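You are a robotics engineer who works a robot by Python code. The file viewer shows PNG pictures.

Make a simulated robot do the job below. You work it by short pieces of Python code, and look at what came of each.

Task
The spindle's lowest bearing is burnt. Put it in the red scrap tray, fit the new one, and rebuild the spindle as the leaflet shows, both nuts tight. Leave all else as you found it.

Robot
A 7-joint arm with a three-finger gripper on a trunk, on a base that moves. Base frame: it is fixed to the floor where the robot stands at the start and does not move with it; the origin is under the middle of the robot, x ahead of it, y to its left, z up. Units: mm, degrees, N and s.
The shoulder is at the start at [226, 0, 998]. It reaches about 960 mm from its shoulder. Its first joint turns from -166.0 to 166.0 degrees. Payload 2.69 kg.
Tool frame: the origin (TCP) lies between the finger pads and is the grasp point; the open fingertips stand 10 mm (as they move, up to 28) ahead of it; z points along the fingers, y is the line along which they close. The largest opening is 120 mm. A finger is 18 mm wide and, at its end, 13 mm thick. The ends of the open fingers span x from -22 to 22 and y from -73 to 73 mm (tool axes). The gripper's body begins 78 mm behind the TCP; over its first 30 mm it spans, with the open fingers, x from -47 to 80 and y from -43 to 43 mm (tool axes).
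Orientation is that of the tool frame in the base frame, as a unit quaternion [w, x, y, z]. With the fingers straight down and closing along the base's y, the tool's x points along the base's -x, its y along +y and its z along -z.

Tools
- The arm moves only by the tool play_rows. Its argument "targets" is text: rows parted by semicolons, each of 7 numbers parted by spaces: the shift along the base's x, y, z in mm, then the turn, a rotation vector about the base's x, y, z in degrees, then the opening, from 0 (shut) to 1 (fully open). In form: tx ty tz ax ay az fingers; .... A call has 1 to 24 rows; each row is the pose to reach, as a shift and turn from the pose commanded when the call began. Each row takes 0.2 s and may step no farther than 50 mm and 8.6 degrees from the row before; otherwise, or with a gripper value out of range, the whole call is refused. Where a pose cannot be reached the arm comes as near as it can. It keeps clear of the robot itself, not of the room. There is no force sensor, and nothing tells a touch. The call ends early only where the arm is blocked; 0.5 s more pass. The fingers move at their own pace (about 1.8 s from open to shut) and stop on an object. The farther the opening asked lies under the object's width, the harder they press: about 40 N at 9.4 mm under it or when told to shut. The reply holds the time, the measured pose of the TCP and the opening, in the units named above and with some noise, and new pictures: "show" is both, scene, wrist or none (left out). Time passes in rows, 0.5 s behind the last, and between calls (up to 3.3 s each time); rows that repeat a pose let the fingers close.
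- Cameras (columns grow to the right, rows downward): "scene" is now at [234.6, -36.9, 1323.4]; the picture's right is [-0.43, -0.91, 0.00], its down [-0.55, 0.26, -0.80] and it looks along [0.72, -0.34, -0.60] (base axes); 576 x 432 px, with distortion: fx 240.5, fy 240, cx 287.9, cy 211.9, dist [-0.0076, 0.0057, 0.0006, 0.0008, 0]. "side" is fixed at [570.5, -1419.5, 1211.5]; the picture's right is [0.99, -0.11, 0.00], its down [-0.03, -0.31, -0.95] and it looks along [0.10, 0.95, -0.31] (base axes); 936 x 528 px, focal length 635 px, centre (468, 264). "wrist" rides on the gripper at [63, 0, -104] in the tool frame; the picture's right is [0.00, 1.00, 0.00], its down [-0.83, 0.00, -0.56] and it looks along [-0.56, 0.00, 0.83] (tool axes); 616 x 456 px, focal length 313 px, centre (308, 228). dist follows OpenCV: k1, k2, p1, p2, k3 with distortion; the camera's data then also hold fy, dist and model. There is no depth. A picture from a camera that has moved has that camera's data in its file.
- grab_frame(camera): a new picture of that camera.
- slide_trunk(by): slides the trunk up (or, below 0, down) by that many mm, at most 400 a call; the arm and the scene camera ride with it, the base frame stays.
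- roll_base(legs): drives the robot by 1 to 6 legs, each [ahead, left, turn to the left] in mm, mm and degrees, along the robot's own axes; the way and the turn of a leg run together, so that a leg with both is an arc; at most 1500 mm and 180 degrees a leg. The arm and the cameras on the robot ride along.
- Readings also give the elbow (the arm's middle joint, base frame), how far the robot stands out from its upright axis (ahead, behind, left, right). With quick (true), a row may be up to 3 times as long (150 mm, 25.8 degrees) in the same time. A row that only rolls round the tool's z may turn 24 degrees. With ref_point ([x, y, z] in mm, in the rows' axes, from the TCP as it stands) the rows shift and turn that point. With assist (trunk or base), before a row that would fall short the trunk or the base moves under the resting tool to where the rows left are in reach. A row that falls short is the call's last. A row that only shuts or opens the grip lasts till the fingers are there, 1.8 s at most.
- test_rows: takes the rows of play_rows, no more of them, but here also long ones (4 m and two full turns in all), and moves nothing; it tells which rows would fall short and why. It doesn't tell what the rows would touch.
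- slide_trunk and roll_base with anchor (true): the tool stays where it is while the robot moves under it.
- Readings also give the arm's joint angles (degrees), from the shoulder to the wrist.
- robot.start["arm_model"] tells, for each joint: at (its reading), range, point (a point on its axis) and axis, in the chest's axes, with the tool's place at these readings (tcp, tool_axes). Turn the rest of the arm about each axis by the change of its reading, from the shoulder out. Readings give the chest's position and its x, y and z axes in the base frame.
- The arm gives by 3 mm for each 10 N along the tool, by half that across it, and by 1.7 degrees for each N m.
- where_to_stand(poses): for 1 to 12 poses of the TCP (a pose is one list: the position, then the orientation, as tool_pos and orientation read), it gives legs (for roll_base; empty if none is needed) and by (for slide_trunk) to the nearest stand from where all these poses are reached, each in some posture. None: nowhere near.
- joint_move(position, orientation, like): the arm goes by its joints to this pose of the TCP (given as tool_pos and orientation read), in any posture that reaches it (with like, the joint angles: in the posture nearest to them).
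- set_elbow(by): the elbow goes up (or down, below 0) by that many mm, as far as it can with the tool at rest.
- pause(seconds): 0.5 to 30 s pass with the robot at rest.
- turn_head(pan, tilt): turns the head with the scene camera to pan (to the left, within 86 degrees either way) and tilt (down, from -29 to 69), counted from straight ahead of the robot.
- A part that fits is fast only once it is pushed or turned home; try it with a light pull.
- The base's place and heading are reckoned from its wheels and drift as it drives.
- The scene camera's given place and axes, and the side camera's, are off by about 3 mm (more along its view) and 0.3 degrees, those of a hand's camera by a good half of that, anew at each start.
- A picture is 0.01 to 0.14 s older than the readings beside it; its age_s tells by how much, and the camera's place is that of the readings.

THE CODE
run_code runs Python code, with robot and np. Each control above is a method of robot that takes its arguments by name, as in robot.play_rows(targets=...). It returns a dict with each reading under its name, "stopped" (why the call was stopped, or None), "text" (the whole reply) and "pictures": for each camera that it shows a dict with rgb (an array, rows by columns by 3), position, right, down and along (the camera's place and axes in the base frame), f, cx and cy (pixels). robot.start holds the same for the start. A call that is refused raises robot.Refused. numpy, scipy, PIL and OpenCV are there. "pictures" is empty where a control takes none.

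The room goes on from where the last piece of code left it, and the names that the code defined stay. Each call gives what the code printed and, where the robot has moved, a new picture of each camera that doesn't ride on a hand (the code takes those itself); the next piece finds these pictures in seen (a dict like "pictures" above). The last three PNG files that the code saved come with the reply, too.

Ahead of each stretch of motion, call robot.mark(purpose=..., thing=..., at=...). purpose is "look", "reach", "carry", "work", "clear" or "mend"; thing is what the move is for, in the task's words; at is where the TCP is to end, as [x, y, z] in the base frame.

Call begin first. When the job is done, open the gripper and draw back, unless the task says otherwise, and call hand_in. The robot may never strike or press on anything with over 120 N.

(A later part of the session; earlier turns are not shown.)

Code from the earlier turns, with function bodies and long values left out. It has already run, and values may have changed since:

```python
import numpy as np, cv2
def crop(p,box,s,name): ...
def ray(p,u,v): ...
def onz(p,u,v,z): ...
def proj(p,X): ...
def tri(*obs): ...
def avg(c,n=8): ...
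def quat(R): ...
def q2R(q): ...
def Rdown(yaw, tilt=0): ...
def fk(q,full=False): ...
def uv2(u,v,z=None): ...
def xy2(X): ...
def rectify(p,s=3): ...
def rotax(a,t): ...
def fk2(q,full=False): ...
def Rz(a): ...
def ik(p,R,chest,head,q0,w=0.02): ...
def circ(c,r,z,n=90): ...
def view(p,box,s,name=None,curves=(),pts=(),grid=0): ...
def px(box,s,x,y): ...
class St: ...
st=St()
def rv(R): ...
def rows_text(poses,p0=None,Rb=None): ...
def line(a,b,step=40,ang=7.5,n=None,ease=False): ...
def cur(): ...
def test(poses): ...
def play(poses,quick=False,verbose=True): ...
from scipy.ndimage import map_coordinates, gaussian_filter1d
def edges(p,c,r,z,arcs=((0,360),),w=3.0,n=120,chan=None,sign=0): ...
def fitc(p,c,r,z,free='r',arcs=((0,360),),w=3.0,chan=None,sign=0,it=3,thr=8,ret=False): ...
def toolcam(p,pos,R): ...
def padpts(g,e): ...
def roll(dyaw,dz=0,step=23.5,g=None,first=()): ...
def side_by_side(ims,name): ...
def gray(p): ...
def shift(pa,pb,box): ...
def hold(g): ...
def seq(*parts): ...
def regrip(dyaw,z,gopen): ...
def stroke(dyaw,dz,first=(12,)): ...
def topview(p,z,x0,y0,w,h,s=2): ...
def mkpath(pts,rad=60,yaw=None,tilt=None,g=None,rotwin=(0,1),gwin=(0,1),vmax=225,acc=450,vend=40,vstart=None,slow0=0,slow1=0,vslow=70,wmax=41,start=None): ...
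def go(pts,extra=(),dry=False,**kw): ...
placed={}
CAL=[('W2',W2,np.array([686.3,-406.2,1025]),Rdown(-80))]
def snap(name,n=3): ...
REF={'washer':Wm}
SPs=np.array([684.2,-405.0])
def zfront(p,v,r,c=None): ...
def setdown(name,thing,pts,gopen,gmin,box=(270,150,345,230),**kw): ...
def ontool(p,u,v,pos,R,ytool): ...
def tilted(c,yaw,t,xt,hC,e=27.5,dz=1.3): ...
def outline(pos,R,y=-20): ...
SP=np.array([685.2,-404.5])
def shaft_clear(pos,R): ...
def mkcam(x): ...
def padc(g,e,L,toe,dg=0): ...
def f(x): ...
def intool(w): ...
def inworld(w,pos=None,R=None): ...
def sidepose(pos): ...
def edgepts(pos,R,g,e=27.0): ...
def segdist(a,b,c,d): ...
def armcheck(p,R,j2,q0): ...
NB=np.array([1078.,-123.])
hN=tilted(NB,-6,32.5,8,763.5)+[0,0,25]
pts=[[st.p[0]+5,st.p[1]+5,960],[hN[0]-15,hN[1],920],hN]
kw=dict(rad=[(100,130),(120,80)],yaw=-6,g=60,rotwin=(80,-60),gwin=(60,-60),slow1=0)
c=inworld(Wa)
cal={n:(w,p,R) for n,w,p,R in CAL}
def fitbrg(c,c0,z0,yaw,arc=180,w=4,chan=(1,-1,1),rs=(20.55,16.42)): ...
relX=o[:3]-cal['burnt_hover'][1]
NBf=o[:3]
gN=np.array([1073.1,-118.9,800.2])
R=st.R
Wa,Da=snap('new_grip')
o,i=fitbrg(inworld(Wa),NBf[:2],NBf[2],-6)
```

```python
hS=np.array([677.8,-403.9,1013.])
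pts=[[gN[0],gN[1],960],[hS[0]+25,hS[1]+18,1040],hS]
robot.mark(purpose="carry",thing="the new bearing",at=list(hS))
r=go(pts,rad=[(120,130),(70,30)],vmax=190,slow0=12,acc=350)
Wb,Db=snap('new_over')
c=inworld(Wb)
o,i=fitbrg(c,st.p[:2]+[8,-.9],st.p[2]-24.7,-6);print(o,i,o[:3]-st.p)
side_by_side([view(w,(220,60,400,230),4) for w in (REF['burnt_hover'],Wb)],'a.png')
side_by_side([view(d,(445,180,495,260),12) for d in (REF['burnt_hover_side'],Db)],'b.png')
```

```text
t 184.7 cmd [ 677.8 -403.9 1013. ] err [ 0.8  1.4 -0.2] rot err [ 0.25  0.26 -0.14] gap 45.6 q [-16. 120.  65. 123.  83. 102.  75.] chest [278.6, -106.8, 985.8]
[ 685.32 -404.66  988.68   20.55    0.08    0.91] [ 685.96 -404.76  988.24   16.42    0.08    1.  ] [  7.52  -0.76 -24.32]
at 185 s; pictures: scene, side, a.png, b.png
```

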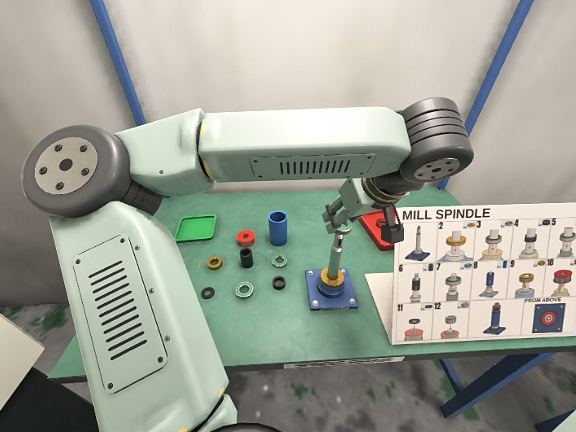

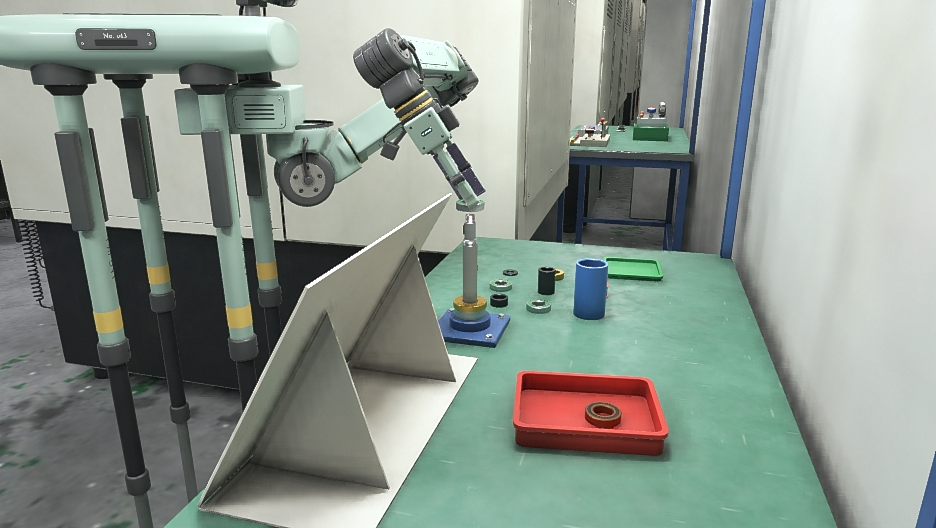

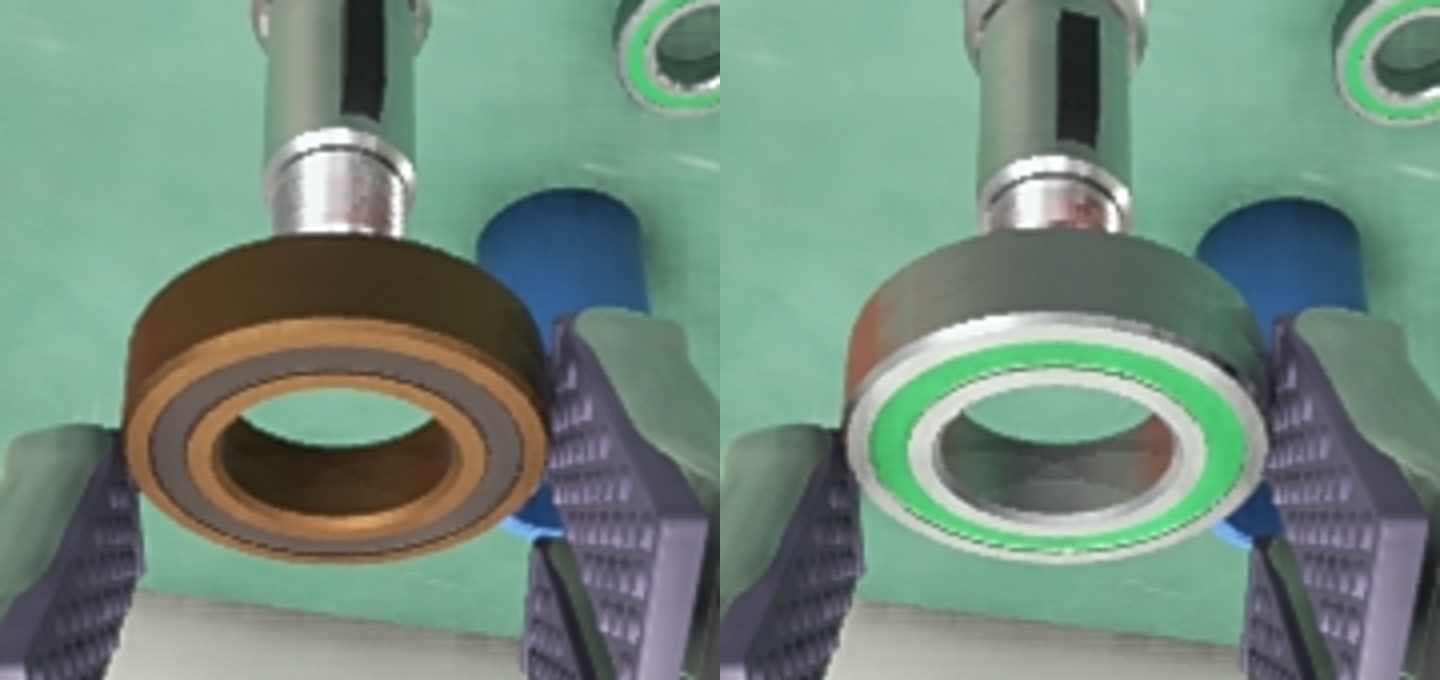

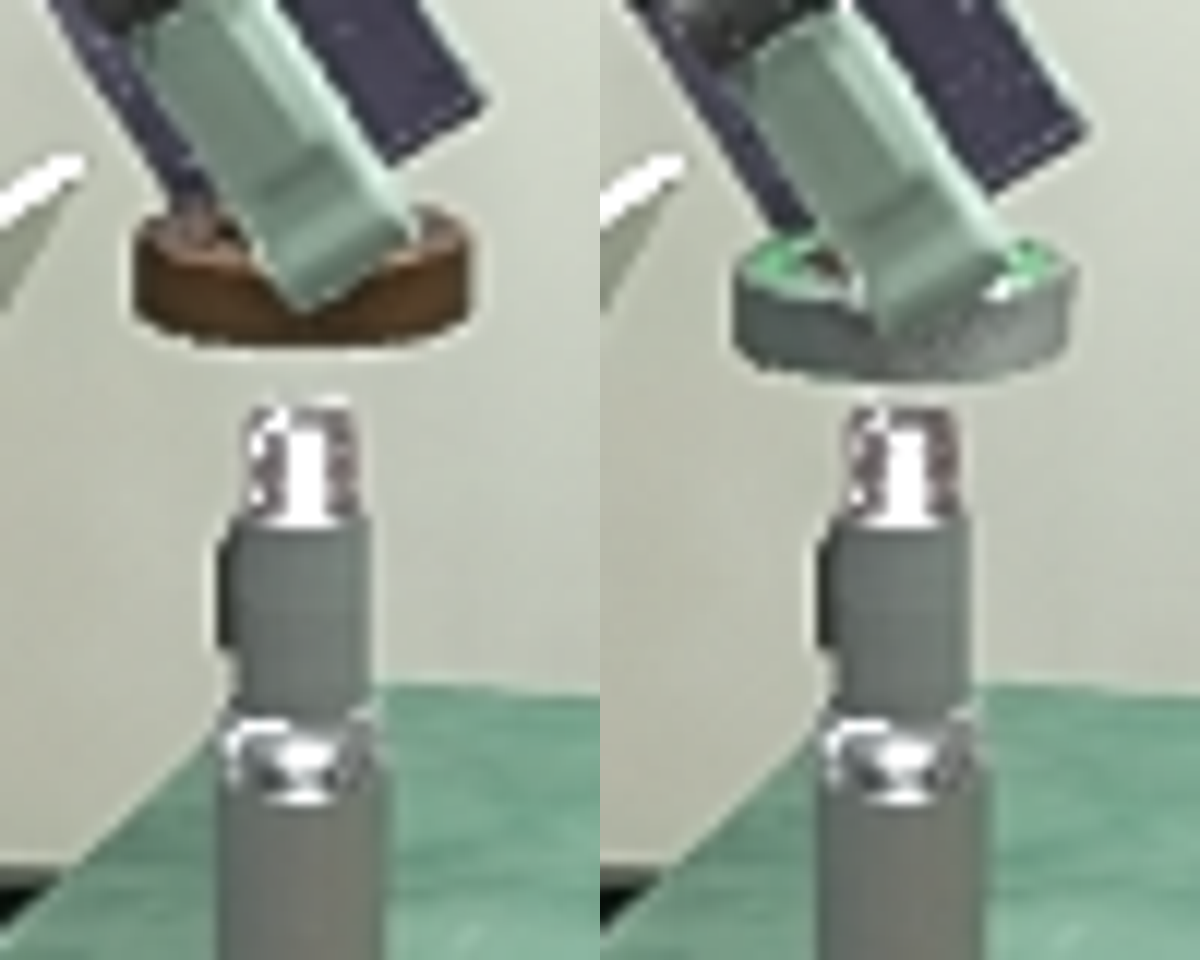

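```python
robot.mark(purpose="carry",thing="the new bearing",at=[677.8,-404.3,851])
r=go([[677.8,-404.4,1000],[677.8,-404.4,935]],rad=5,vmax=45,vend=30)
Wc,Dc=snap('new_mid')
o,i=fitbrg(inworld(Wc),st.p[:2]+[8,-.9],st.p[2]-24.7,-6,115);print(o,i,o[:3]-st.p)
side_by_side([view(w,(220,60,400,260),4) for w in (Wb,Wc)],'a.png');view(Dc,(440,195,500,320),9,'b.png')
```

```text
t 187.0 cmd [ 677.8 -404.4  935. ] err [0.2 0.3 0.4] rot err [ 0.17  0.27 -0.28] gap 45.6 q [-14. 116.  74. 130.  90.  97.  68.] chest [278.6, -106.8, 985.8]
[ 687.38 -405.38  910.08   20.55    0.2     0.84] [ 687.91 -405.54  909.64   16.42    0.22    0.82] [  9.58  -0.98 -24.92]
at 187 s; pictures: scene, side, a.png, b.png
```

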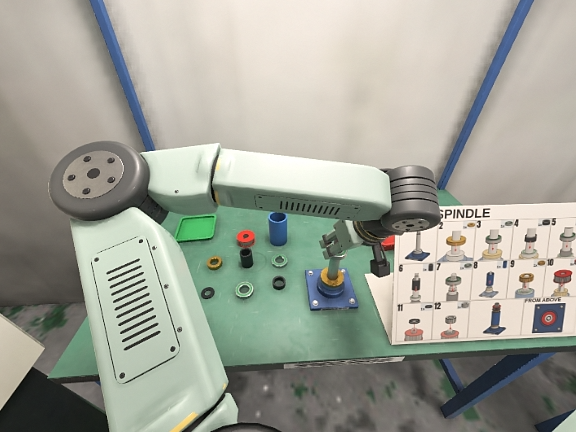

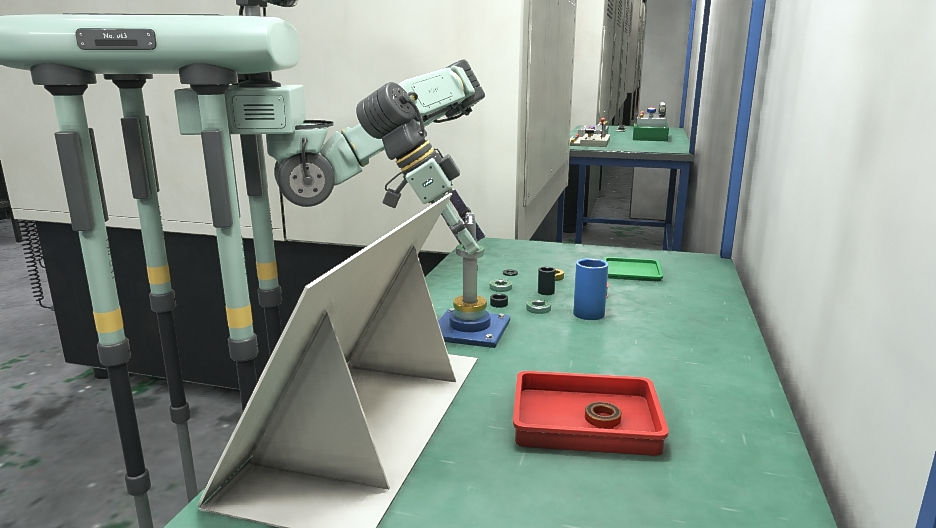

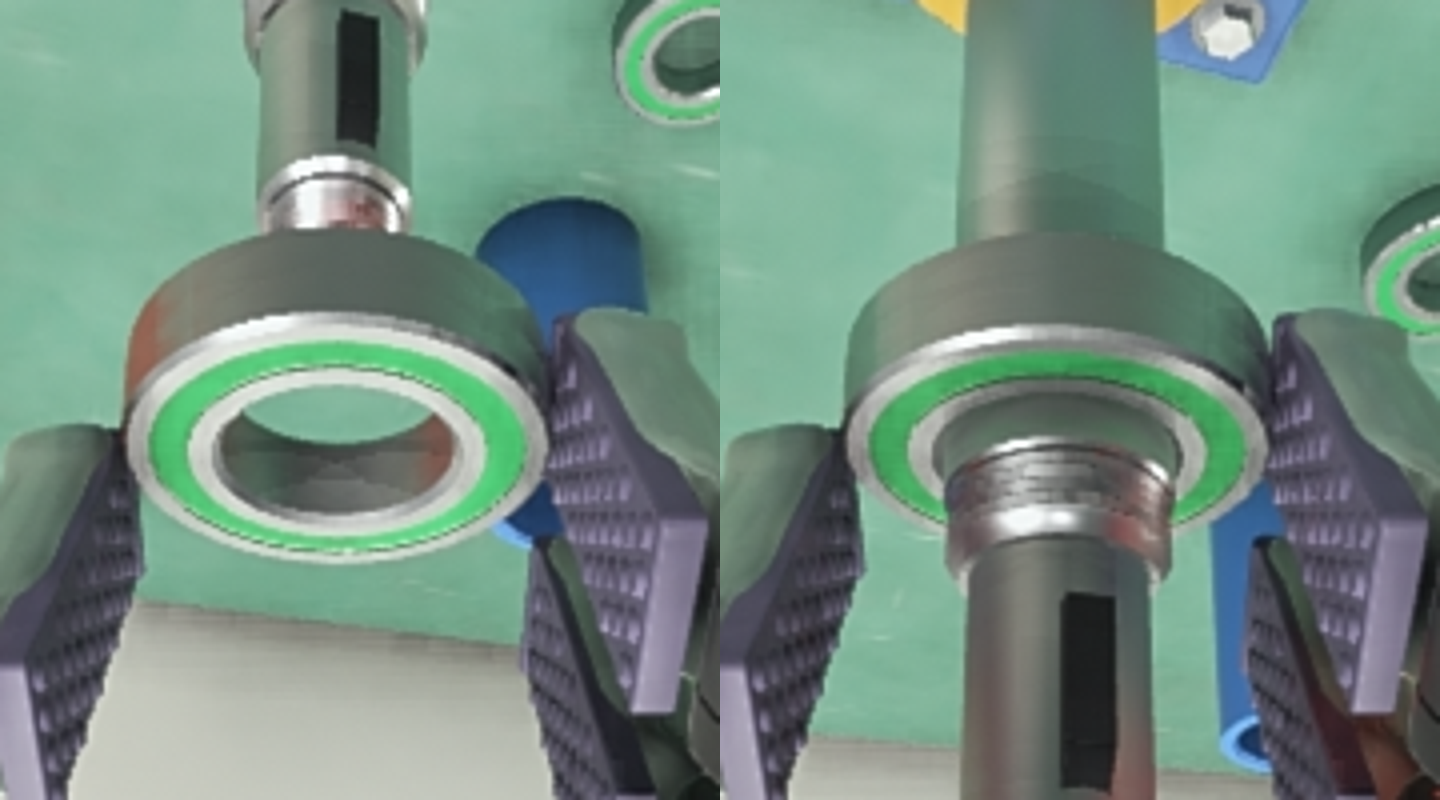

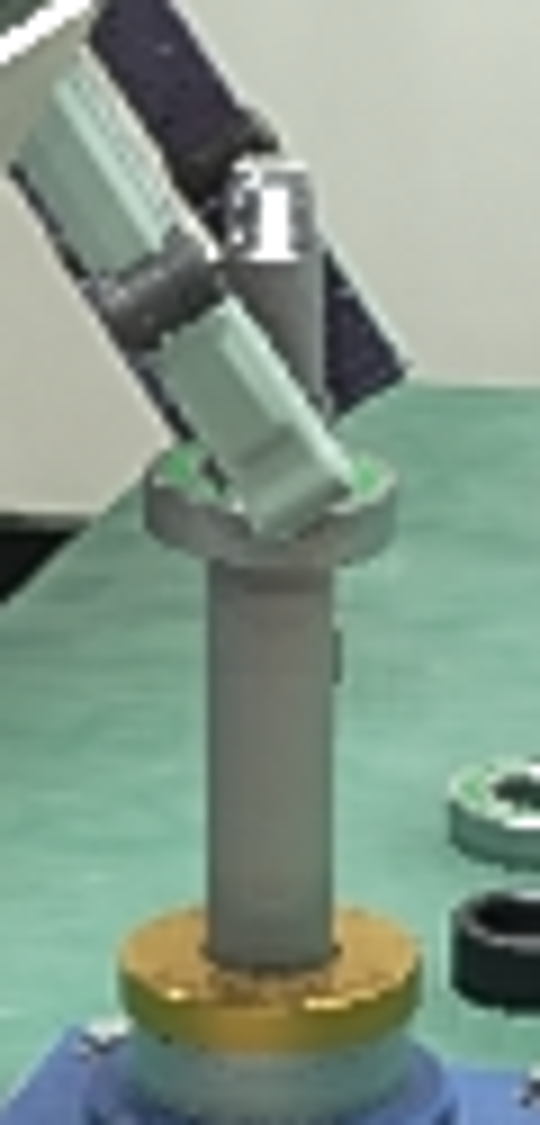

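```python
r=go([[677.6,-404.1,849.3]],vmax=60,vend=20,slow1=10,vslow=30)
Wd,Dd=snap('new_seated')
o,i=fitbrg(inworld(Wd),SP,826.7,-6,115);print(o,i)
side_by_side([view(w,(220,80,400,260),4) for w in (REF['burnt_seated'],Wd)],'a.png');view(Dd,(440,195,500,325),9,'b.png')
```

```text
t 189.1 cmd [ 677.6 -404.1  849.3] err [ 0.5 -0.2  2.4] rot err [-0.1  -0.08 -0.24] gap 45.6 q [-11. 112.  87. 135. 101.  92.  61.] chest [278.3, -106.6, 986.0]
[ 685.69 -404.93  824.56   20.55    0.05    0.96] [ 686.17 -405.    824.27   16.42    0.06    1.  ]
at 189 s; pictures: scene, side, a.png, b.png
```

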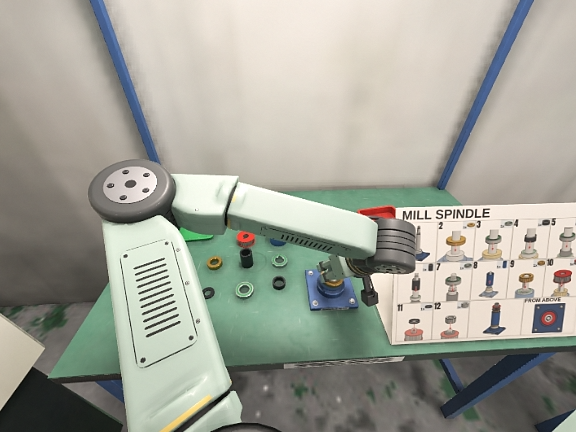

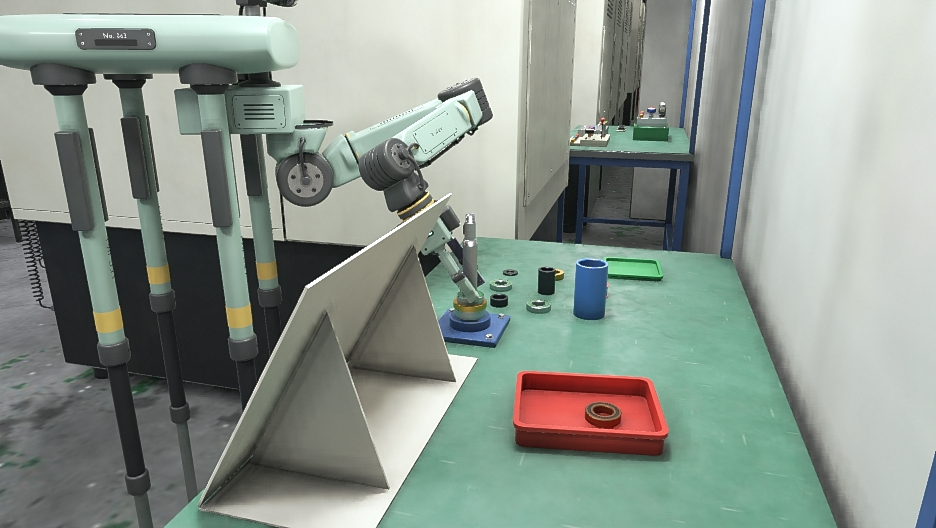

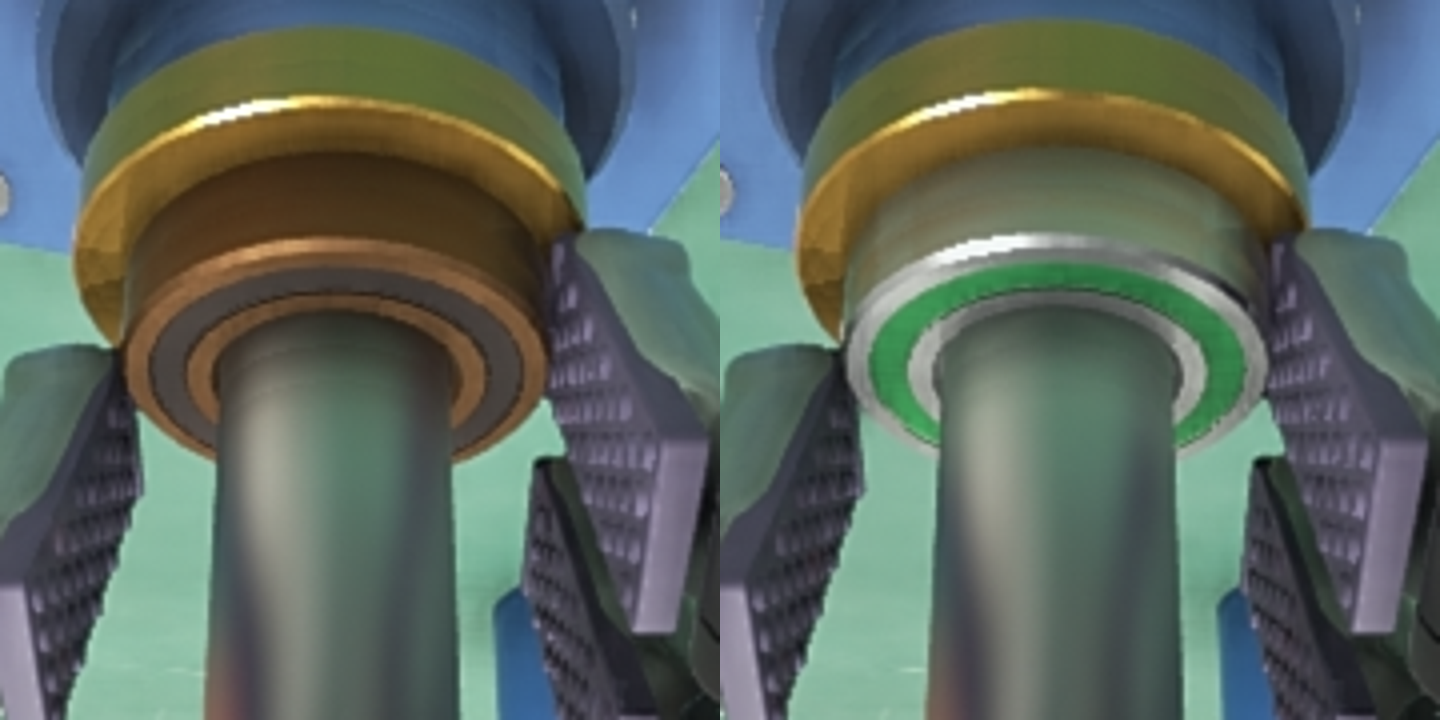

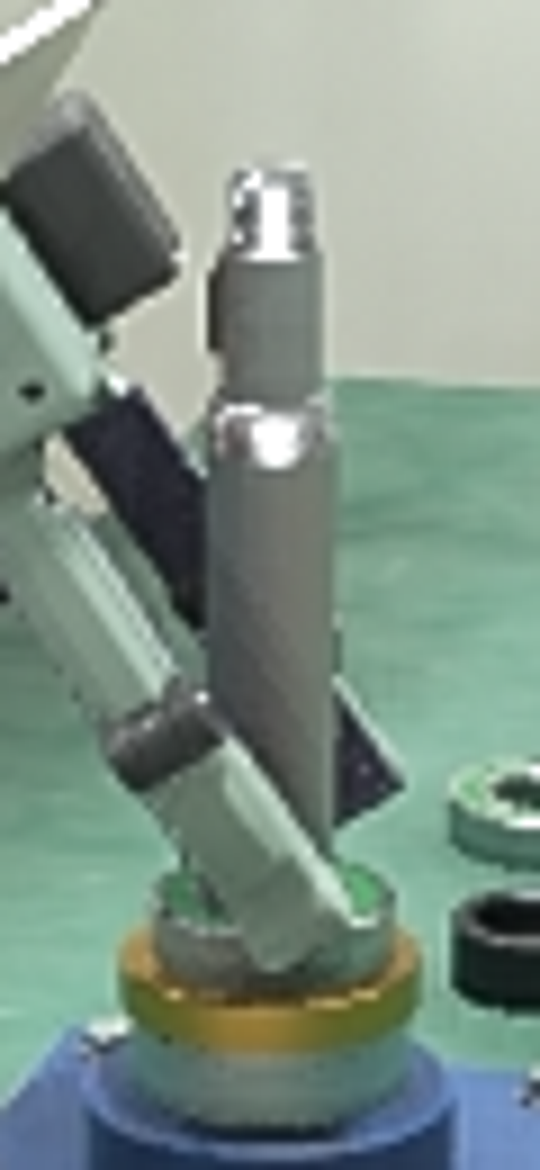

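```python
robot.mark(purpose="clear",thing="the new bearing",at=[677.6,-404.1,851.5])
r=play([(np.array([677.6,-404.1,851.5]),st.R,st.g),(np.array([677.6,-404.1,851.5]),st.R,56)])
We=avg('wrist',3);print(fitbrg(inworld(We),SP,826.7,-6,115))
pS_=placed['spacer'][0]+[0,0,0.3]
robot.mark(purpose="reach",thing="the short spacer",at=list(pS_))
r=go([[677.6,-404.1,1040],[*pS_[:2],1020],pS_],rad=[(25,40),(60,100)],yaw=5,tilt=32,g=46,rotwin=(170,-60),gwin=(170,-60),slow0=20,slow1=15)
Wa,Da=snap('spacer_pick')
print(shift(REF['spacer'],Wa,(270,135,340,200)))
side_by_side([view(w,(220,90,400,260),4) for w in (REF['spacer'],Wa)],'a.png');view(Da,(440,195,530,335),8,'b.png',[circ(SPs,23.5,827.7),circ(SPs,23.5,815.7)])
```

```text
t 189.8 cmd [ 677.6 -404.1  851.5] err [ 0.6 -0.2  0.1] rot err [-0.1  -0.08 -0.24] gap 55.3 q [-12. 112.  87. 135. 101.  92.  61.] chest [278.6, -106.8, 985.8]
(array([ 685.6 , -404.92,  826.82,   20.55,    0.05,    0.96]), array([ 685.99, -404.96,  826.62,   16.42,    0.06,    1.  ]))
t 193.4 cmd [ 746.82 -288.72  795.9 ] err [ 1.28 -0.38  0.9 ] rot err [ 0.22 -0.18  0.07] gap 45.9 q [-31. 101.  92. 140. 114.  93.  65.] chest [278.5, -106.8, 985.9]
(np.float64(1.5999999999999996), np.float64(-1.2999999999999998), 0.99)
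at 193 s; pictures: scene, side, a.png, b.png
```

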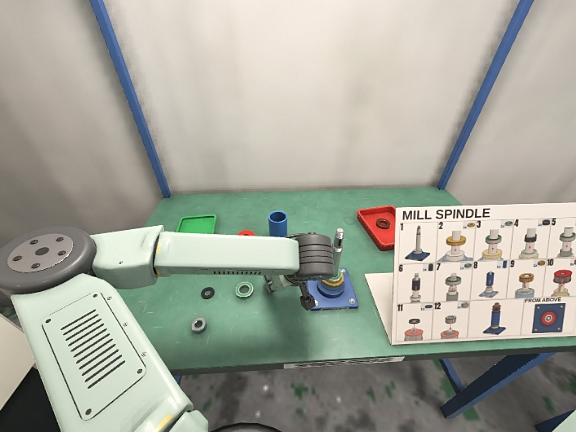

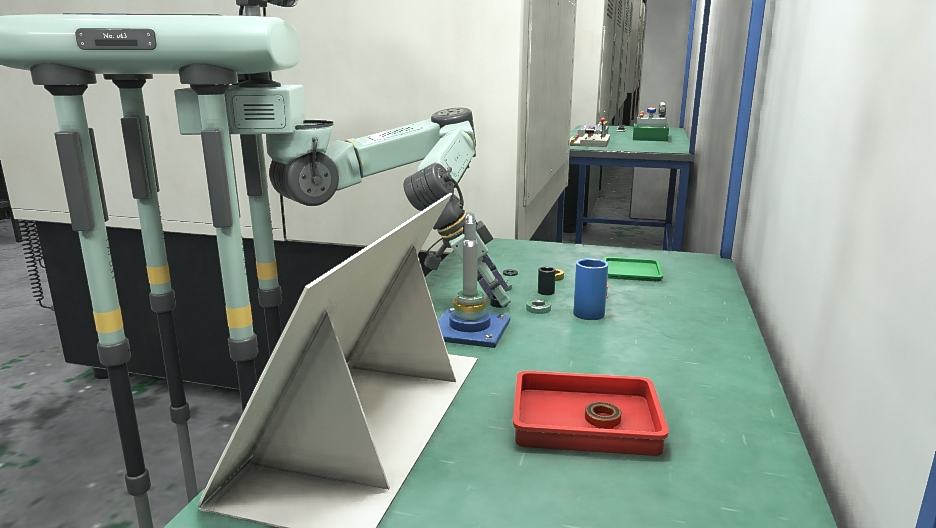

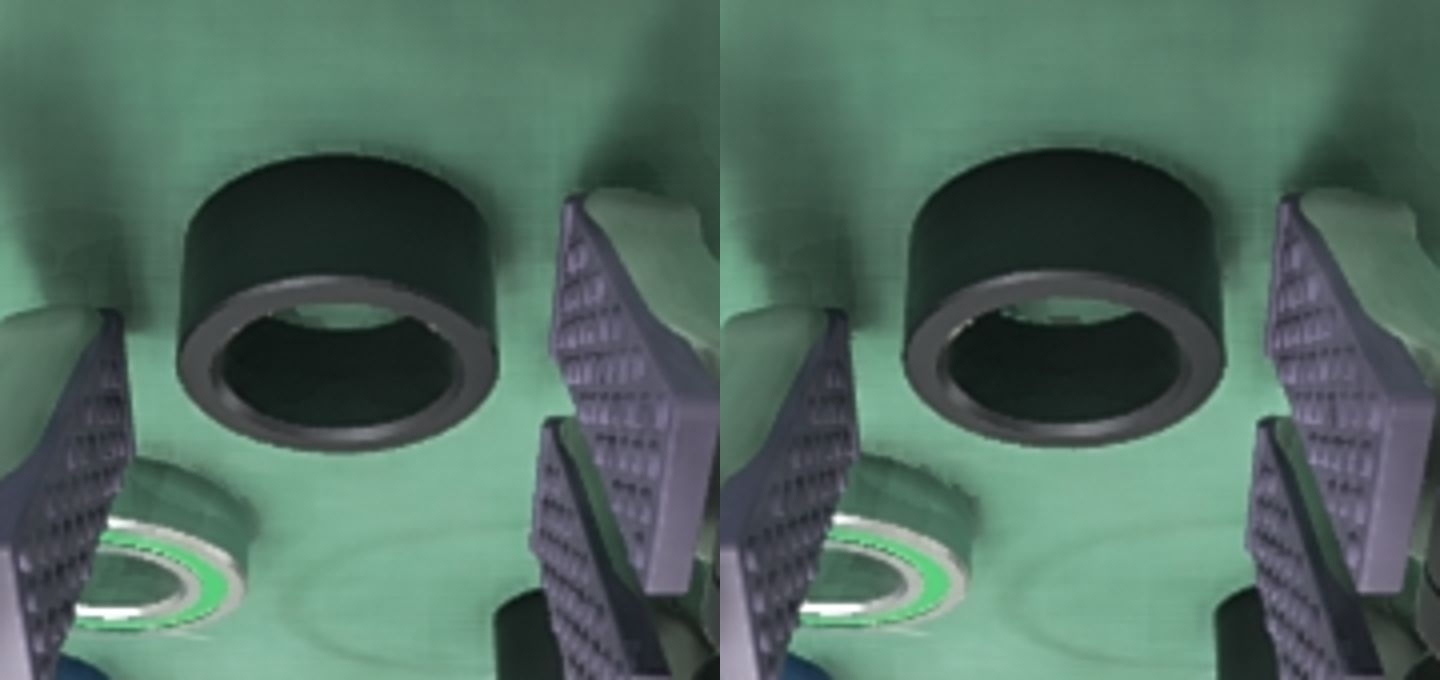

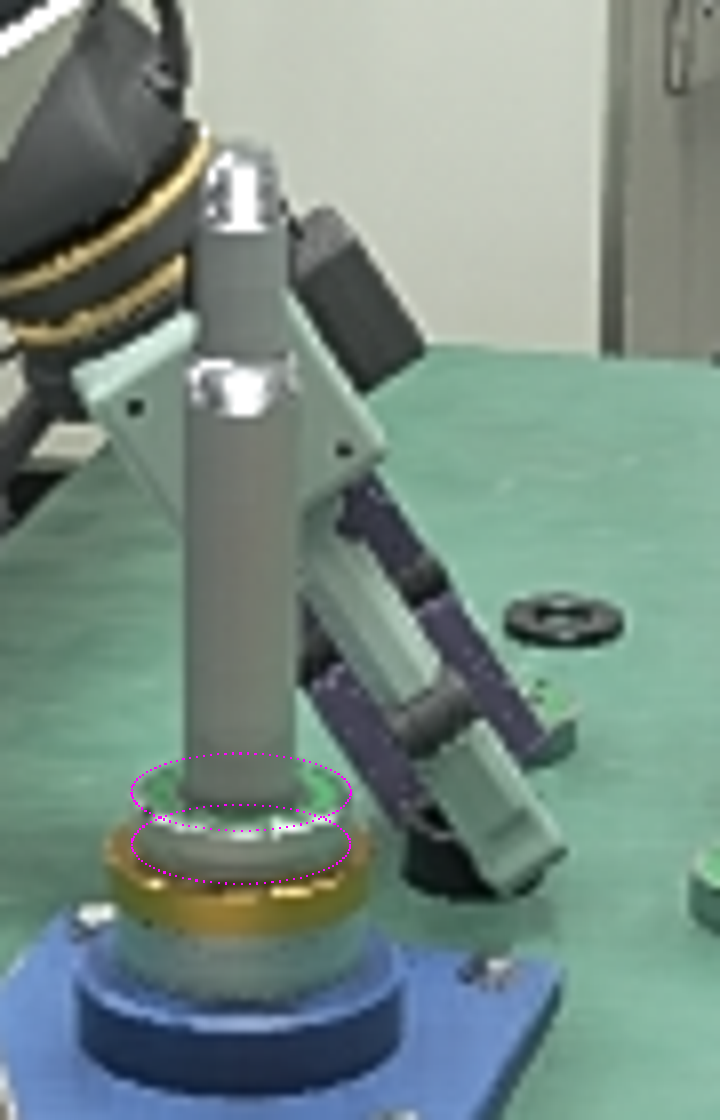

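```python
r=play(hold(20));Wg=avg('wrist',3);print(shift(REF['spacer_hover'],Wg,(270,150,340,200)))
hS=np.array([676.8,-404.2,1013.])
robot.mark(purpose="carry",thing="the short spacer",at=list(hS))
r=go([[*st.p[:2],1010],[hS[0]+8,hS[1]+13,1040],hS],rad=[(110,50),(40,30)],yaw=-6,rotwin=(60,-40),vmax=190,slow0=12,acc=350)
Wb,Db=snap('spacer_over')
side_by_side([view(w,(220,60,400,230),4) for w in (REF['spacer_hover'],Wb)],'a.png')
side_by_side([view(d,(445,180,495,260),12) for d in (REF['spacer_hover_side'],Db)],'b.png')
def lr(p,v0,v1,u0,u1,chan=(1,1,1),half=None):
    # left and right edges (strongest gradients) of a silhouette in a band of rows
    a=(p['rgb'][v0:v1].astype(float)@np.array(chan,float)).mean(0);x=np.arange(len(a))+.5
    xx=np.arange(u0,u1,.05);from scipy.interpolate import CubicSpline
    g=np.abs(gaussian_filter1d(CubicSpline(x,a)(xx),8,order=1));m=len(xx)//2;h=m if half is None else int(half/.05)
    l=xx[g[:h].argmax()];rr=xx[-h:][g[-h:].argmax()];return round(l,2),round(rr,2),round((l+rr)/2,2)
print('side spacer',lr(Db,205,209,455,485,half=8),'shaft',lr(Db,250,256,458,482,half=7),lr(REF['spacer_hover_side'],202,206,455,485,half=8))
print('wrist spacer',lr(Wb,145,155,255,355,half=20))
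```

```text
t 194.4 cmd [ 746.82 -288.72  795.9 ] err [ 1.18 -0.28  1.1 ] rot err [ 0.22 -0.07  0.07] gap 34.0 q [-31. 101.  92. 140. 114.  93.  65.] chest [278.5, -106.8, 985.9]
(np.float64(0.09999999999999964), np.float64(0.09999999999999964), 0.9)
t 197.1 cmd [ 676.8 -404.2 1013. ] err [-1.6 -1.3  1.2] rot err [-0.22 -0.07  0.1 ] gap 34.0 q [-14. 117.  64. 123.  84. 105.  74.] chest [278.4, -106.7, 985.4]
side spacer (np.float64(459.0), np.float64(479.65), np.float64(469.33)) shaft (np.float64(462.95), np.float64(477.45), np.float64(470.2)) (np.float64(459.3), np.float64(480.1), np.float64(469.7))
wrist spacer (np.float64(266.1), np.float64(342.1), np.float64(304.1))
at 197 s; pictures: scene, side, a.png, b.png
```

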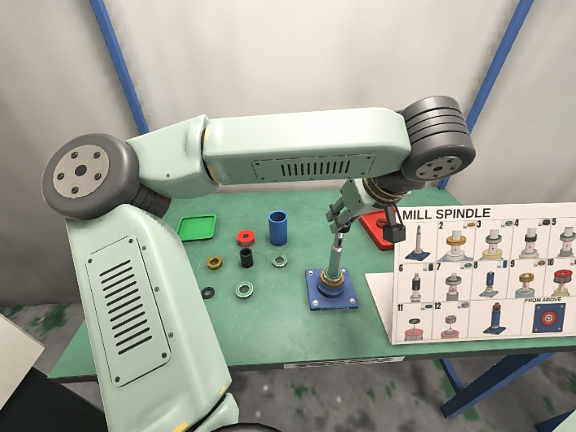

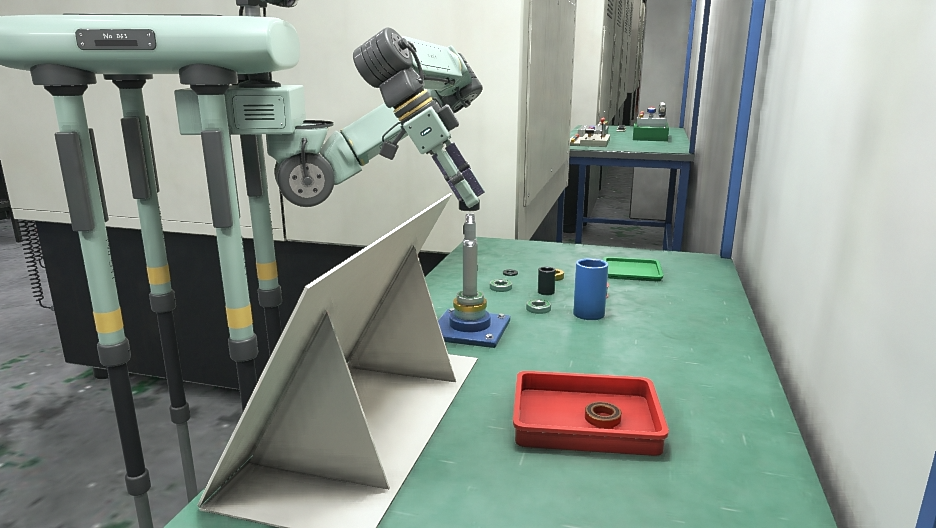

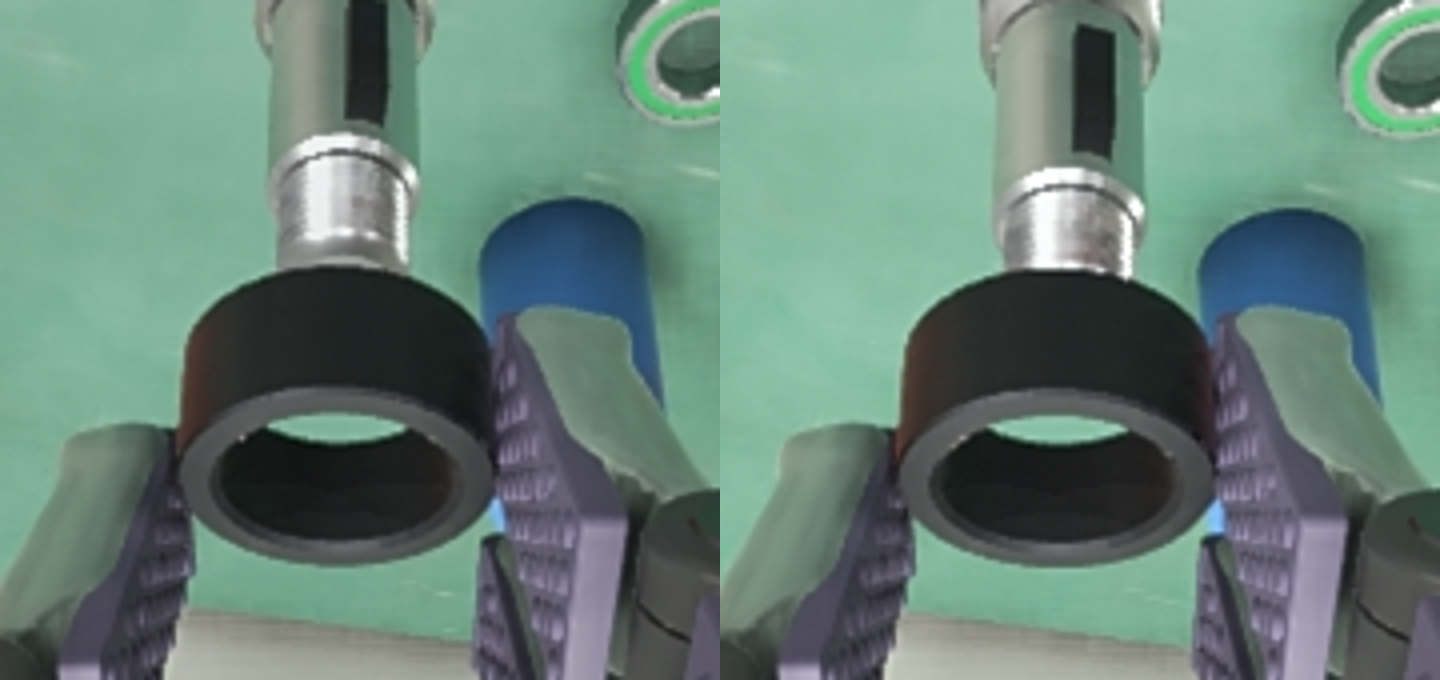

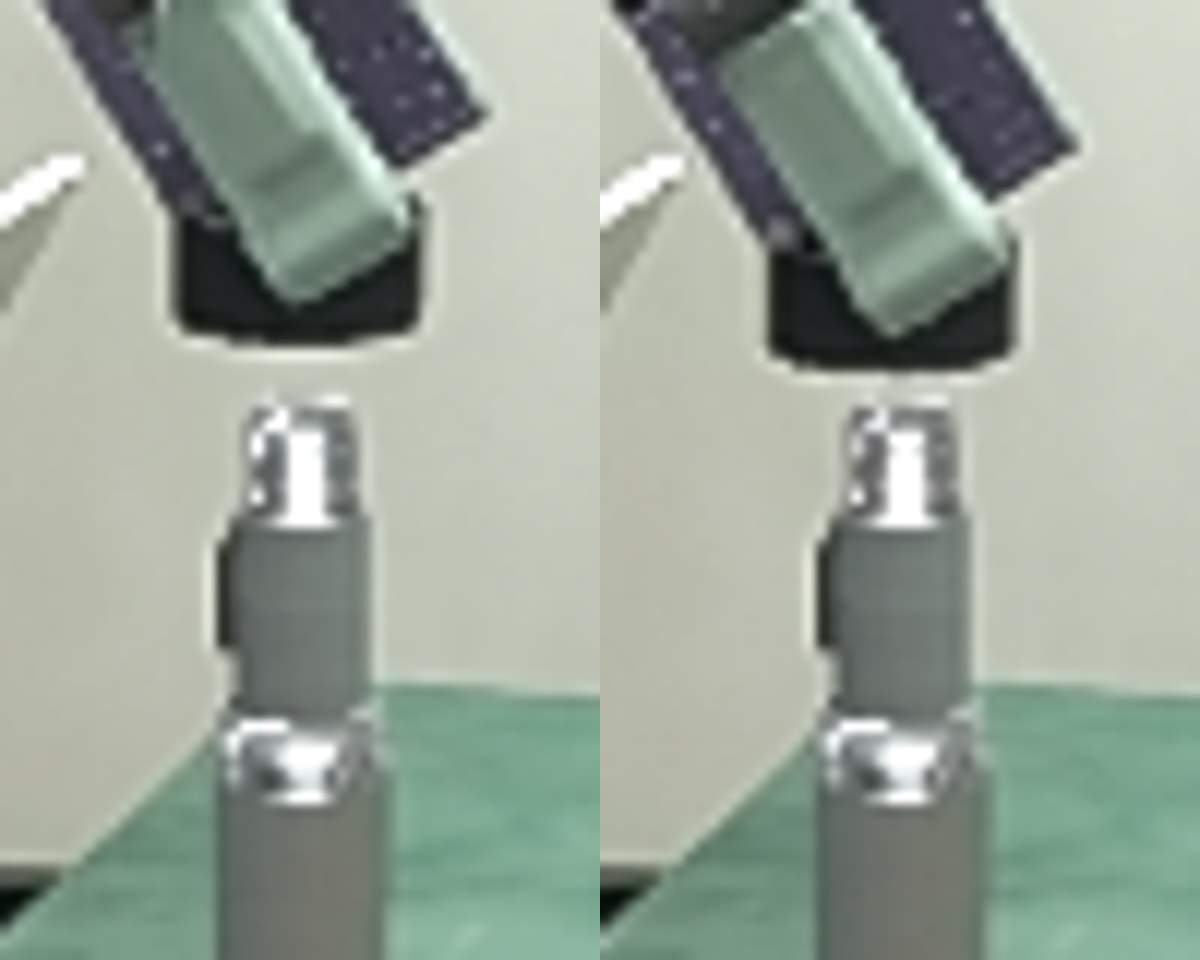

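```python
r=go([[677.7,-403.3,1003],[677.7,-403.3,991]],rad=3,vmax=50,vend=30)
Wb,Db=snap('spacer_over2')
view(Wb,(220,60,400,230),5,'a.png');view(Db,(445,190,495,270),12,'b.png')
print('side spacer',lr(Db,219,222,455,485,half=8),'shaft',lr(Db,250,256,458,482,half=7))
```

```text
t 198.1 cmd [ 677.7 -403.3  991. ] err [-1.1  0.1  0.1] rot err [-0.13  0.15  0.23] gap 34.0 q [-14. 116.  66. 125.  86. 103.  73.] chest [278.6, -106.8, 985.3]
side spacer (np.float64(459.4), np.float64(480.0), np.float64(469.7)) shaft (np.float64(462.95), np.float64(477.45), np.float64(470.2))
at 198 s; pictures: scene, side, a.png, b.png
```

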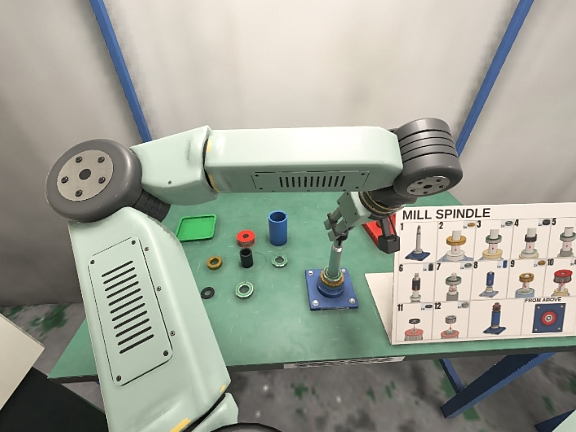

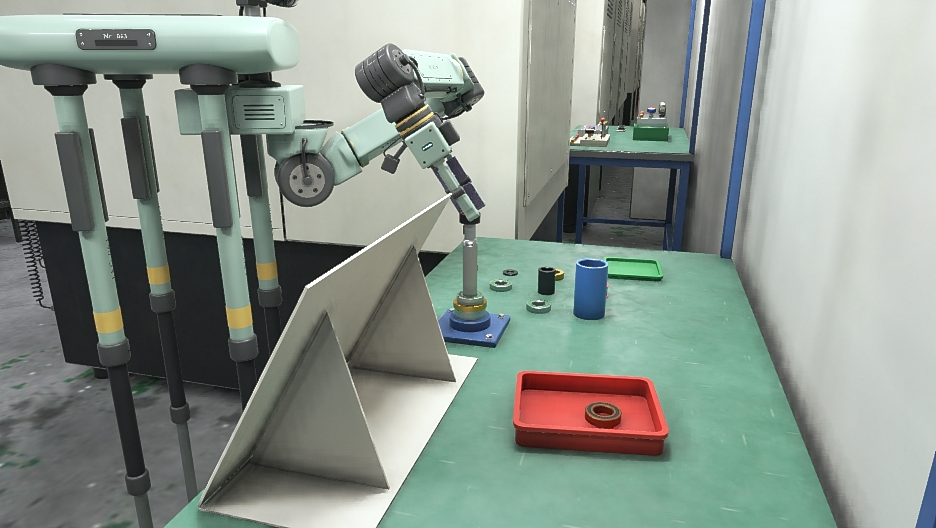

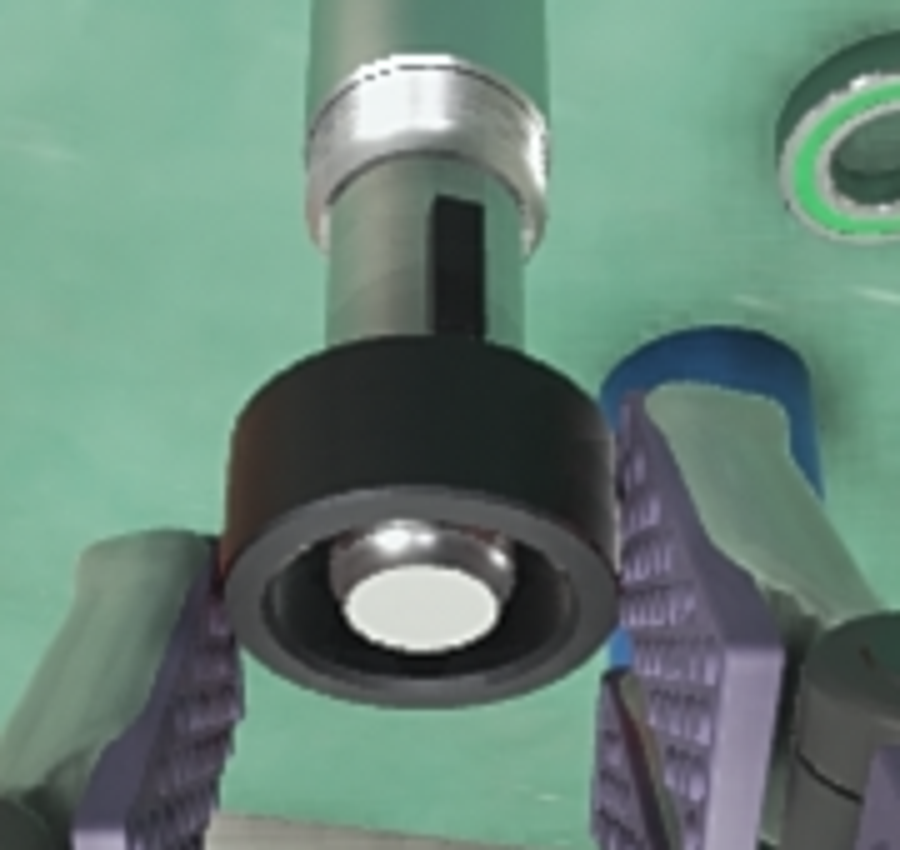

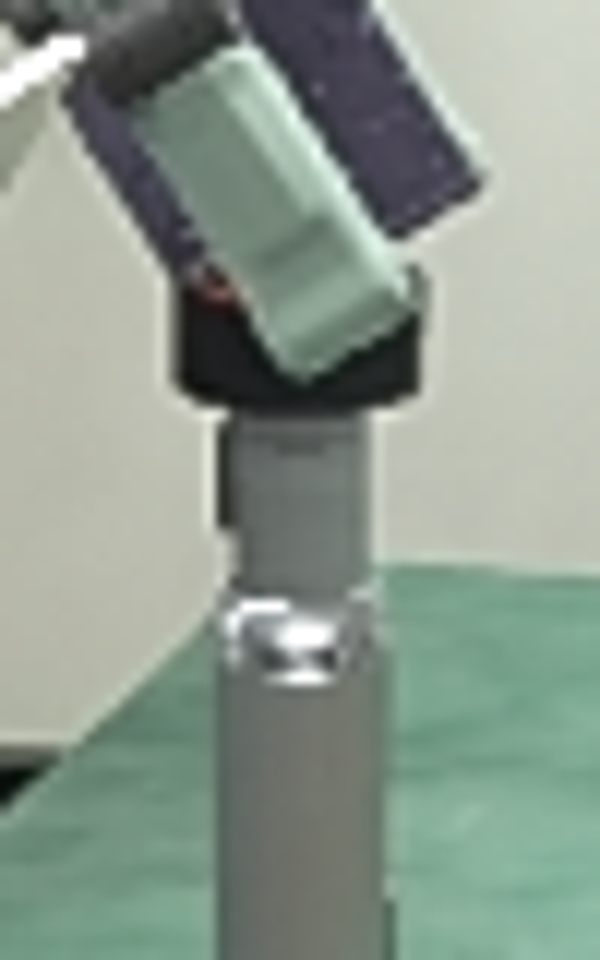

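```python
robot.mark(purpose="carry",thing="the short spacer",at=[678.0,-403.4,862.8])
r=go([[677.9,-403.3,975],[678.3,-403.3,962],[678.2,-403.3,940],[677.8,-403.5,862.8]],rad=3,vmax=65,vend=20,slow0=50,slow1=8,vslow=42)
Wd,Dd=snap('spacer_seated2')
side_by_side([view(w,(220,80,400,260),4) for w in (REF['spacer_seated'],Wd)],'a.png');view(Dd,(440,195,500,325),9,'b.png')
```

```text
t 201.0 cmd [ 677.8 -403.5  862.8] err [-0.5  0.4  0.2] rot err [-0.11 -0.07  0.13] gap 33.2 q [-12. 109.  83. 134. 100.  96.  63.] chest [278.5, -106.7, 986.2]
at 201 s; pictures: scene, side, a.png, b.png
```

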